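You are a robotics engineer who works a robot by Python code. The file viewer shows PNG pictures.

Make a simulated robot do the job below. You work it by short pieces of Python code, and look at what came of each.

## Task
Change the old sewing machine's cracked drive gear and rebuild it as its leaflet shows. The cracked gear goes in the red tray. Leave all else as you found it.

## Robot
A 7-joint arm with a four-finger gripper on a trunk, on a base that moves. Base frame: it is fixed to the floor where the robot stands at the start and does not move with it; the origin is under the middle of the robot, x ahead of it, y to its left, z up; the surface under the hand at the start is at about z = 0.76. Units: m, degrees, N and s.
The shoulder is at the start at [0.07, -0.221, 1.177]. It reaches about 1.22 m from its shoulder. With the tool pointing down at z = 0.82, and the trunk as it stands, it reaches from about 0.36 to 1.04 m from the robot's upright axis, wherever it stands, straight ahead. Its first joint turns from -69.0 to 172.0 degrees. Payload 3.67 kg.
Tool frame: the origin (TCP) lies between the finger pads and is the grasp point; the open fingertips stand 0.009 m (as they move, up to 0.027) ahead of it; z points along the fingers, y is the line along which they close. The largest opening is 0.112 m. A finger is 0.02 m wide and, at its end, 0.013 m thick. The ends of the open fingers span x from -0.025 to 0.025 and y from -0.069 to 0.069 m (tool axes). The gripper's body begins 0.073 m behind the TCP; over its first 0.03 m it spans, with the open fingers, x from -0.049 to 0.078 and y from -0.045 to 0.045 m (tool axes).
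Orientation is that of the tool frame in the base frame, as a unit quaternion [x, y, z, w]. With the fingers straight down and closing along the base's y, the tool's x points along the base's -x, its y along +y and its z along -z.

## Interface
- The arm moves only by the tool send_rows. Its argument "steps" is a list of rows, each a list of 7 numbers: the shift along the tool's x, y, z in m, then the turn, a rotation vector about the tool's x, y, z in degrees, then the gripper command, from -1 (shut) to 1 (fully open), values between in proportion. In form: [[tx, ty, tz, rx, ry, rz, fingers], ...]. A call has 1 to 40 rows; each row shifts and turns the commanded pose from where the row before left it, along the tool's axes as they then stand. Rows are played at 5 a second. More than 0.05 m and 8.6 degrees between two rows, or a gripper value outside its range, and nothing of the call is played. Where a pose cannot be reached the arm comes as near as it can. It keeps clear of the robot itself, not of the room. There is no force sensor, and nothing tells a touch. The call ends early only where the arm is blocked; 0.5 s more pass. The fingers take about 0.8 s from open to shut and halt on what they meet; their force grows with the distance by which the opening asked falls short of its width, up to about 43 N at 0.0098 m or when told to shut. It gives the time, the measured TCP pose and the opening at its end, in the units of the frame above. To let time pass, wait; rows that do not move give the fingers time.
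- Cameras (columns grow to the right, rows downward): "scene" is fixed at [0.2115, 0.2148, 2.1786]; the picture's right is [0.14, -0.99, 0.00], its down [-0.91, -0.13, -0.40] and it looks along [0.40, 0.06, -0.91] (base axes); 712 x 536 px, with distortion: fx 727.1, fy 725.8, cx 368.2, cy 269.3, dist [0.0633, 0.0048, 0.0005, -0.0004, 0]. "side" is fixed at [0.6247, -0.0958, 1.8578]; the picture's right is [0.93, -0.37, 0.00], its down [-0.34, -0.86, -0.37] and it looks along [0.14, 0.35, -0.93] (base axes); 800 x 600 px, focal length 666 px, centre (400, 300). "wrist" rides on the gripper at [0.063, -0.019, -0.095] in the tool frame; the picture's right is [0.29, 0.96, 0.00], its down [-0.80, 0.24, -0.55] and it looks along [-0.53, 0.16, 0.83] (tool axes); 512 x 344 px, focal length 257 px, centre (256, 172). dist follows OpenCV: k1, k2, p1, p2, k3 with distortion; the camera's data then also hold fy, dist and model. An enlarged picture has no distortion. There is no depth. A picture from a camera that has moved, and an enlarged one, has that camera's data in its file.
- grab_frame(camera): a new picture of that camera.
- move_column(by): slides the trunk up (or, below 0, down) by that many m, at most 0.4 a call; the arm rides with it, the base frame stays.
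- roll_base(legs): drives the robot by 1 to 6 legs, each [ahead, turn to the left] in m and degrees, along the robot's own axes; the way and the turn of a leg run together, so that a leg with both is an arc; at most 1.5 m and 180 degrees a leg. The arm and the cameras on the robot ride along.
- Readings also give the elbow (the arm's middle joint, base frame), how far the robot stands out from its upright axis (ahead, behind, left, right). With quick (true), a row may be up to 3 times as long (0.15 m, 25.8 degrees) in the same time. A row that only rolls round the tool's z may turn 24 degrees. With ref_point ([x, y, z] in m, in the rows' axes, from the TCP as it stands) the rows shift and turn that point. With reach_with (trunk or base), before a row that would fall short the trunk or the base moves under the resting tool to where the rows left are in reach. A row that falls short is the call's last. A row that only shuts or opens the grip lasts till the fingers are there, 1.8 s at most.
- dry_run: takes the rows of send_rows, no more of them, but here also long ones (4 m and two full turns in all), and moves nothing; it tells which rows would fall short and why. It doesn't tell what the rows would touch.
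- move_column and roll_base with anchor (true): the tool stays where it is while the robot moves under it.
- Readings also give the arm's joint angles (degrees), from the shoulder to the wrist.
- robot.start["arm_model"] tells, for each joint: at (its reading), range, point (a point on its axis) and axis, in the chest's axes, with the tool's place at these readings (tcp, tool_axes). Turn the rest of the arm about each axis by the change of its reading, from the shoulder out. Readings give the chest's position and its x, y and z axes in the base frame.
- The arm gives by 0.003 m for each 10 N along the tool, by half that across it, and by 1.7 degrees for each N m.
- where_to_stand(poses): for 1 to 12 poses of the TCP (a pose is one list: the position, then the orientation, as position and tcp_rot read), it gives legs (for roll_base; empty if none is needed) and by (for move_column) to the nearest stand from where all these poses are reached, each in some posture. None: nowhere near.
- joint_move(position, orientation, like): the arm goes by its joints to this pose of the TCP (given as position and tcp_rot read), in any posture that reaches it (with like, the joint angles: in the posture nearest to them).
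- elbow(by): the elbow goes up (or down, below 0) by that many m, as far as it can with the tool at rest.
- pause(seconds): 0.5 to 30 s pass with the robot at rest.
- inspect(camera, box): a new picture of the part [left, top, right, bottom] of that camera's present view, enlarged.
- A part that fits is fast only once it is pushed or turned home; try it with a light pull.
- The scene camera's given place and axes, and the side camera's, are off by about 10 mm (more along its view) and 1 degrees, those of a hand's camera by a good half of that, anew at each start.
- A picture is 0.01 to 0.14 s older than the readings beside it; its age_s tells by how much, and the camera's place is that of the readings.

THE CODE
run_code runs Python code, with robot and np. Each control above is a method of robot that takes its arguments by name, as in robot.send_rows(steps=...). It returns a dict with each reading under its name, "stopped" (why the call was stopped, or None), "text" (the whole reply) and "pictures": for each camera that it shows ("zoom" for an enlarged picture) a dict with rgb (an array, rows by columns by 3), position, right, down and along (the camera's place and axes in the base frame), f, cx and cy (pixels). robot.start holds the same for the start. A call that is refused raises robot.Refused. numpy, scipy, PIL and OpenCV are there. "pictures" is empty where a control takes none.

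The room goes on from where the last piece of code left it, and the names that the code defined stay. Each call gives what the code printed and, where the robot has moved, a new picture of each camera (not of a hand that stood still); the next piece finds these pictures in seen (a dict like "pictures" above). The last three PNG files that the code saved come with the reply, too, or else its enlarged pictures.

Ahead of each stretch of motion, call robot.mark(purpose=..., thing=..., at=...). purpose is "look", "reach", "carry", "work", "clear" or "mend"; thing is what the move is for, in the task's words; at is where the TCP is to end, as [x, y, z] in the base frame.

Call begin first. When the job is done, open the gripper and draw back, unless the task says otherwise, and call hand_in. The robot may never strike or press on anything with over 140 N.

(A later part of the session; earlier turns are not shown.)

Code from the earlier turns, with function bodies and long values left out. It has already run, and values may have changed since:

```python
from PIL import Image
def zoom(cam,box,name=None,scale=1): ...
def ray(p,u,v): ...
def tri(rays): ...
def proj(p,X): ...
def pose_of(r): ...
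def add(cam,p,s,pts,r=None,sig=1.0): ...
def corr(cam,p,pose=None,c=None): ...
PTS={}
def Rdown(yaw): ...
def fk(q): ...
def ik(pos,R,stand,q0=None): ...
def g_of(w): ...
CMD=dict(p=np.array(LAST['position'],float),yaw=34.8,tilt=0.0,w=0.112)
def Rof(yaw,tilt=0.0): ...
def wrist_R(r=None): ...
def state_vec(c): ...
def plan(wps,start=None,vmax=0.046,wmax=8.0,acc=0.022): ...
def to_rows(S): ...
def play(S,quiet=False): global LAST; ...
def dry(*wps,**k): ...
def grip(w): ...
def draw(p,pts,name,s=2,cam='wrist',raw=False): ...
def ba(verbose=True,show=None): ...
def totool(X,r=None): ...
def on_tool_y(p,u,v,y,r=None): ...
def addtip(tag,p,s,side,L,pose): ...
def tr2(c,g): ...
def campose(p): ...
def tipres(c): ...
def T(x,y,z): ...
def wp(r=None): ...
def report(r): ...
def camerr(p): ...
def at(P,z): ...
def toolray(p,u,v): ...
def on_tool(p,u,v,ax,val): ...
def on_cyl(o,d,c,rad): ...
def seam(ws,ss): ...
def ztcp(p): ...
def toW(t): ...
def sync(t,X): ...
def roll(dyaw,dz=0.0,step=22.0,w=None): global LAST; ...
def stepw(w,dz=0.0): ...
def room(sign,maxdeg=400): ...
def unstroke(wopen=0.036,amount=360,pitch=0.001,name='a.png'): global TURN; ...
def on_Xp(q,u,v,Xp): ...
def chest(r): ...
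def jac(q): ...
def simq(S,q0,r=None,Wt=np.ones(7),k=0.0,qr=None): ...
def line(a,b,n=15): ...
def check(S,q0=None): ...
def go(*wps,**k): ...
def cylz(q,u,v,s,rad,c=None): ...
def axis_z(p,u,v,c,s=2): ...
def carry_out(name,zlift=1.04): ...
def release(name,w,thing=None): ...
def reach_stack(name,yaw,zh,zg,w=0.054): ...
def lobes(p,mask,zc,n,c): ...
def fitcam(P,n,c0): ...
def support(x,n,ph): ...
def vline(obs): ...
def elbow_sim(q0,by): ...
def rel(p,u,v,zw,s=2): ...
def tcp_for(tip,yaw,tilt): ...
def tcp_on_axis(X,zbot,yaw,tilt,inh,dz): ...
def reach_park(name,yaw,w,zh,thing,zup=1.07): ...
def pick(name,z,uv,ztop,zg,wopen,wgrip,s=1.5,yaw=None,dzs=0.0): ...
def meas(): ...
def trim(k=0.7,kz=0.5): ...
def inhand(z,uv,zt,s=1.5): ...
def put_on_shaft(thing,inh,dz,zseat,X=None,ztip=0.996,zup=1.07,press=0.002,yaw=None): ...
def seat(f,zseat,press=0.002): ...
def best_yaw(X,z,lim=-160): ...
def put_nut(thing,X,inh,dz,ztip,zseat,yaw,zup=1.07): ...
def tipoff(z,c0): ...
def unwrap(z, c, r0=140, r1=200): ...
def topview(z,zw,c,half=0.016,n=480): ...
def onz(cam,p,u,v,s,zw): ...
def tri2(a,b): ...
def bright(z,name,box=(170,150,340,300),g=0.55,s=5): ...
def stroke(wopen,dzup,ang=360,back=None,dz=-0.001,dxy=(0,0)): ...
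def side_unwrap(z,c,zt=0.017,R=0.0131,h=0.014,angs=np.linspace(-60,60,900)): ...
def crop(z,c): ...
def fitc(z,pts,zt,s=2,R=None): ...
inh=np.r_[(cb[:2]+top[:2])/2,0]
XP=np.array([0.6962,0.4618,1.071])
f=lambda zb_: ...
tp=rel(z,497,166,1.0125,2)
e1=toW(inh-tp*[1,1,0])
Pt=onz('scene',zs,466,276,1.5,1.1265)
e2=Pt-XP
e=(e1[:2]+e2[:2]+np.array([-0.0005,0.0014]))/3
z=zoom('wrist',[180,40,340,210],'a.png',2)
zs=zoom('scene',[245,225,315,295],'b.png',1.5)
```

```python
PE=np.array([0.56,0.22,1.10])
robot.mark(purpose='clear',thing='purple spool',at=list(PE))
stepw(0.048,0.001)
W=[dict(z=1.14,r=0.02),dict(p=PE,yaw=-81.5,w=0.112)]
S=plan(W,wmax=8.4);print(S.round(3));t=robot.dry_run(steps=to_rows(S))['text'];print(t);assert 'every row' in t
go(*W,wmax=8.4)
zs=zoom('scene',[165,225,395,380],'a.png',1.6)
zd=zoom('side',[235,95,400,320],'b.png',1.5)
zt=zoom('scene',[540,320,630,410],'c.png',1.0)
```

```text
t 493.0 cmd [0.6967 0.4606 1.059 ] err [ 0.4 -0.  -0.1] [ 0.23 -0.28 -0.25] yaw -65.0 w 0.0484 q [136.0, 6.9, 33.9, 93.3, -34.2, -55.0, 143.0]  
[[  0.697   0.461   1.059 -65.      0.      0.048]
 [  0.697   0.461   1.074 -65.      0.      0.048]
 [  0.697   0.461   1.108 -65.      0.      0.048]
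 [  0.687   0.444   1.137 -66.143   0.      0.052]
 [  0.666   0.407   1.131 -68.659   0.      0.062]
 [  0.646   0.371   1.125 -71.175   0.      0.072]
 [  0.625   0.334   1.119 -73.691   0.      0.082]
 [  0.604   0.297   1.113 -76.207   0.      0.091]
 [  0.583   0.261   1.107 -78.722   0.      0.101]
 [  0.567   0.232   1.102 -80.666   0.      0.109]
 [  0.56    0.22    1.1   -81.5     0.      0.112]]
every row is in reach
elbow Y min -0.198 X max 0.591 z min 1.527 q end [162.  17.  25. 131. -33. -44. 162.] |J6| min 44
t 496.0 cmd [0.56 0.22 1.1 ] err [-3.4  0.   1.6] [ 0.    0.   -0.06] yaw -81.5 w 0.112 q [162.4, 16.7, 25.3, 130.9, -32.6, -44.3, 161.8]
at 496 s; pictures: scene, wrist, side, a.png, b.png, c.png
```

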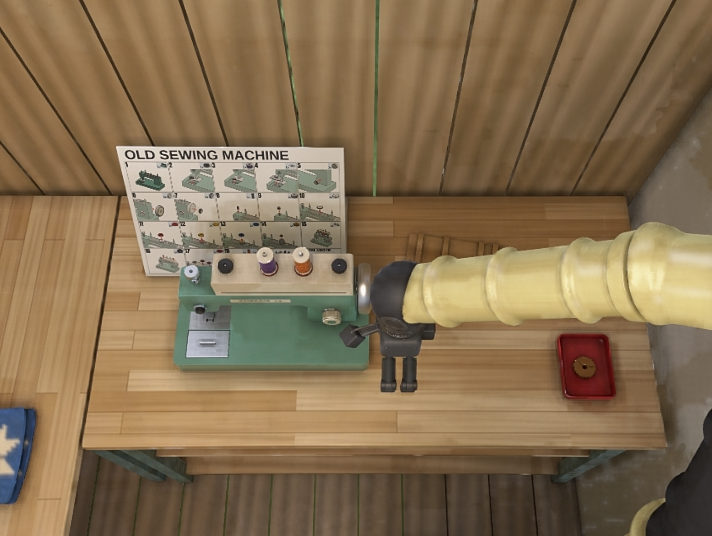

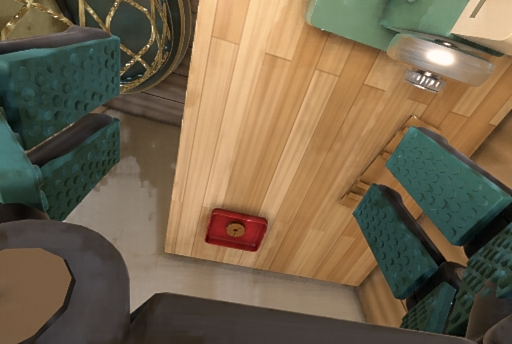

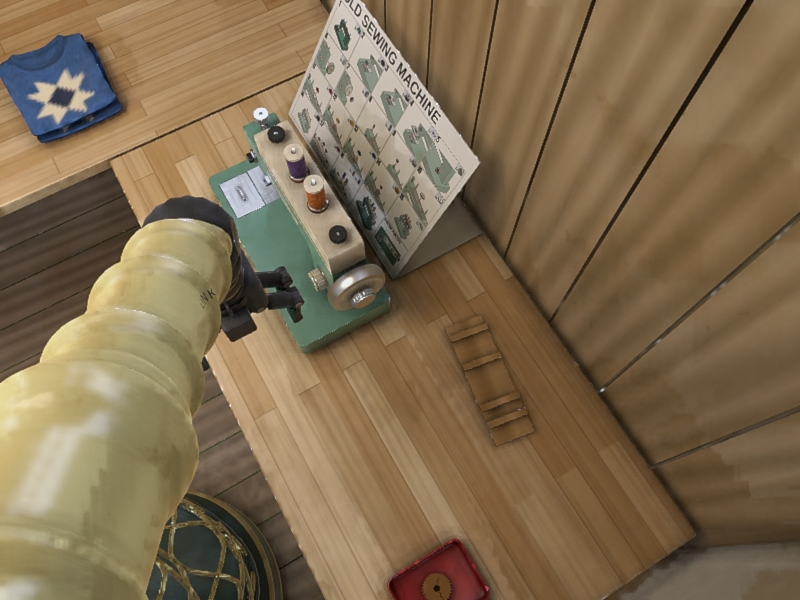

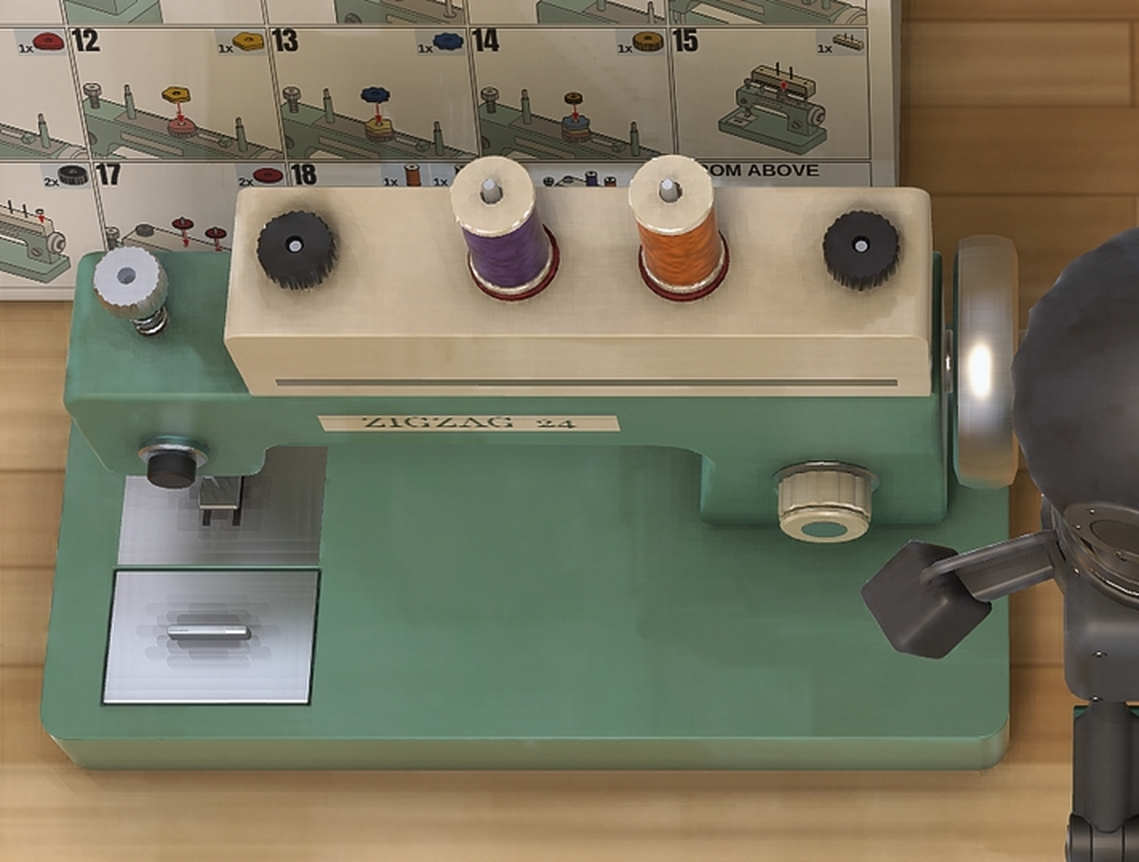

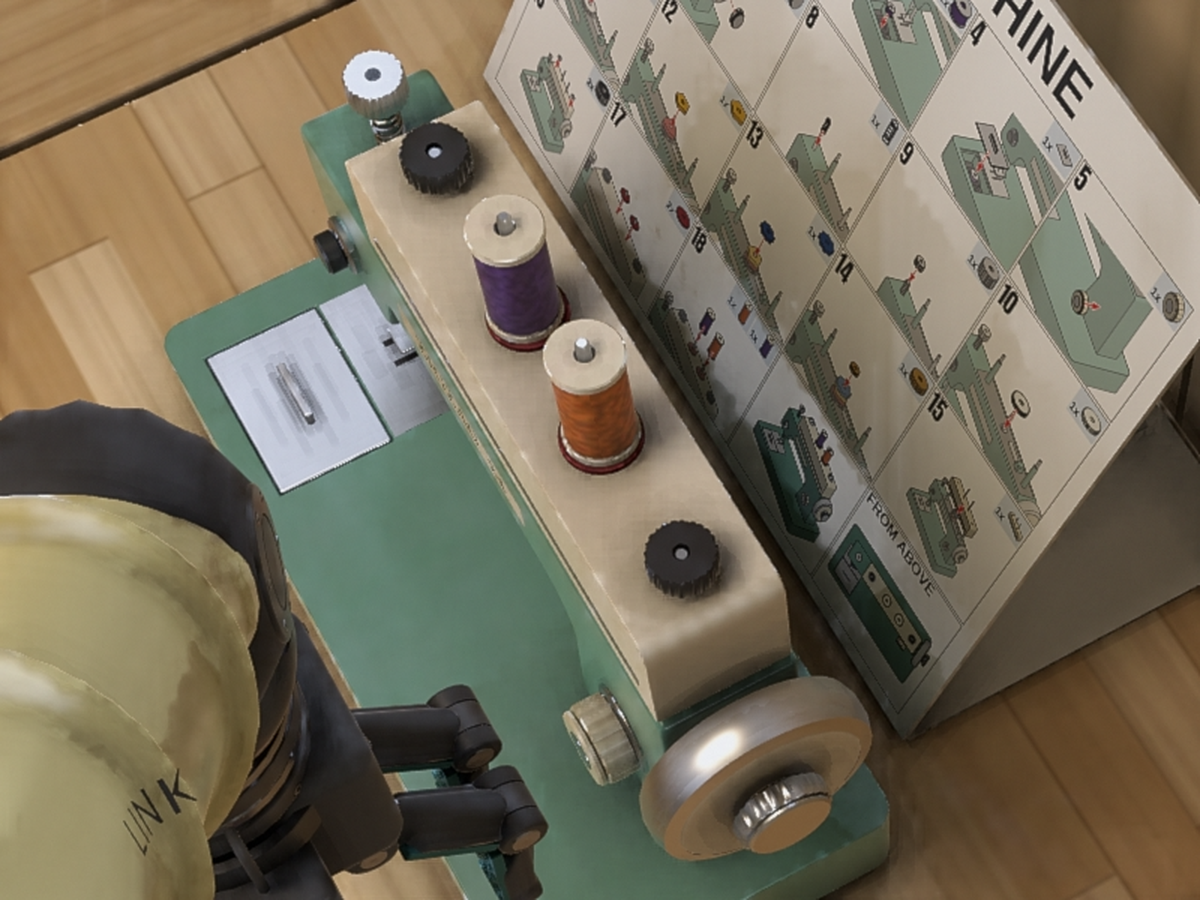

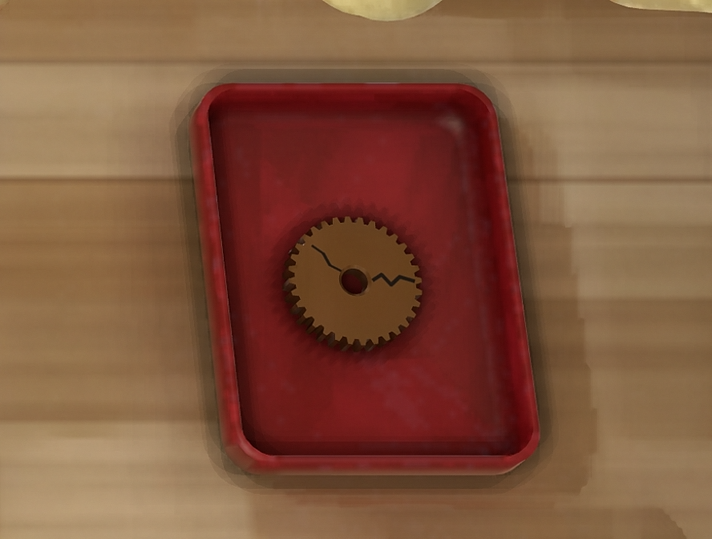

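```python
for n,a,b in [('topP',(491,191),(505,227)),('topO',(670,191),(584,352)),('nutL',(295,244),(433,151)),('nutR',(861,244),(682,552))]:
    Pp,res=tri2(ray(corr('scene',zs),a[0]/1.6,a[1]/1.6),ray(corr('side',zd),b[0]/1.5,b[1]/1.5));print(n,Pp,np.round((Pp-PTS[n])*1000,1),np.round(res,1))
s0=robot.start['pictures']['scene']['rgb'];s1=robot.grab_frame(camera='scene')['pictures']['scene']['rgb']
Image.fromarray(np.vstack([s0[130:480],s1[130:480]])).resize((1246,1225),Image.LANCZOS).save('a.png')
```

```text
topP [0.6962 0.4619 1.0652] [-0.3  0.3 -0.4] [0.3 0.3]
topO [0.705  0.4024 1.0658] [-0.3 -0.   0.2] [0. 0.]
nutL [0.6855 0.5348 1.0215] [-0.3 -0.3 -0. ] [0.2 0.2]
nutR [0.7149 0.3404 1.02  ] [ 0.3  0.1 -1.5] [0. 0.]
at 496 s; pictures: a.png
```

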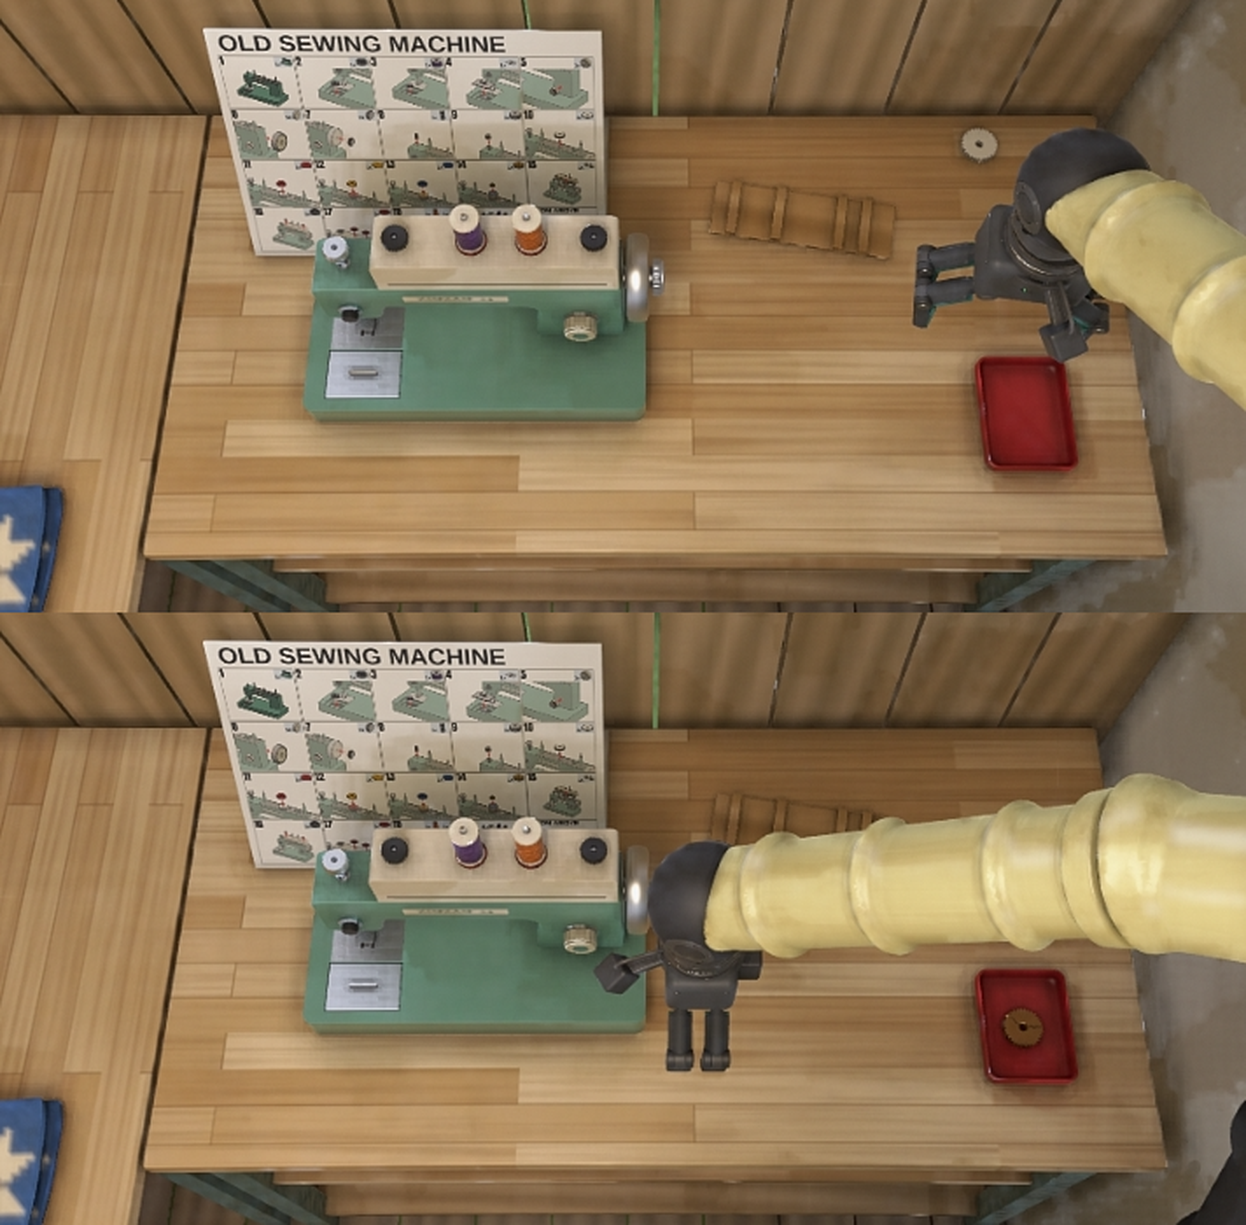

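Request:
hand_in()

```text
Handed in.
```

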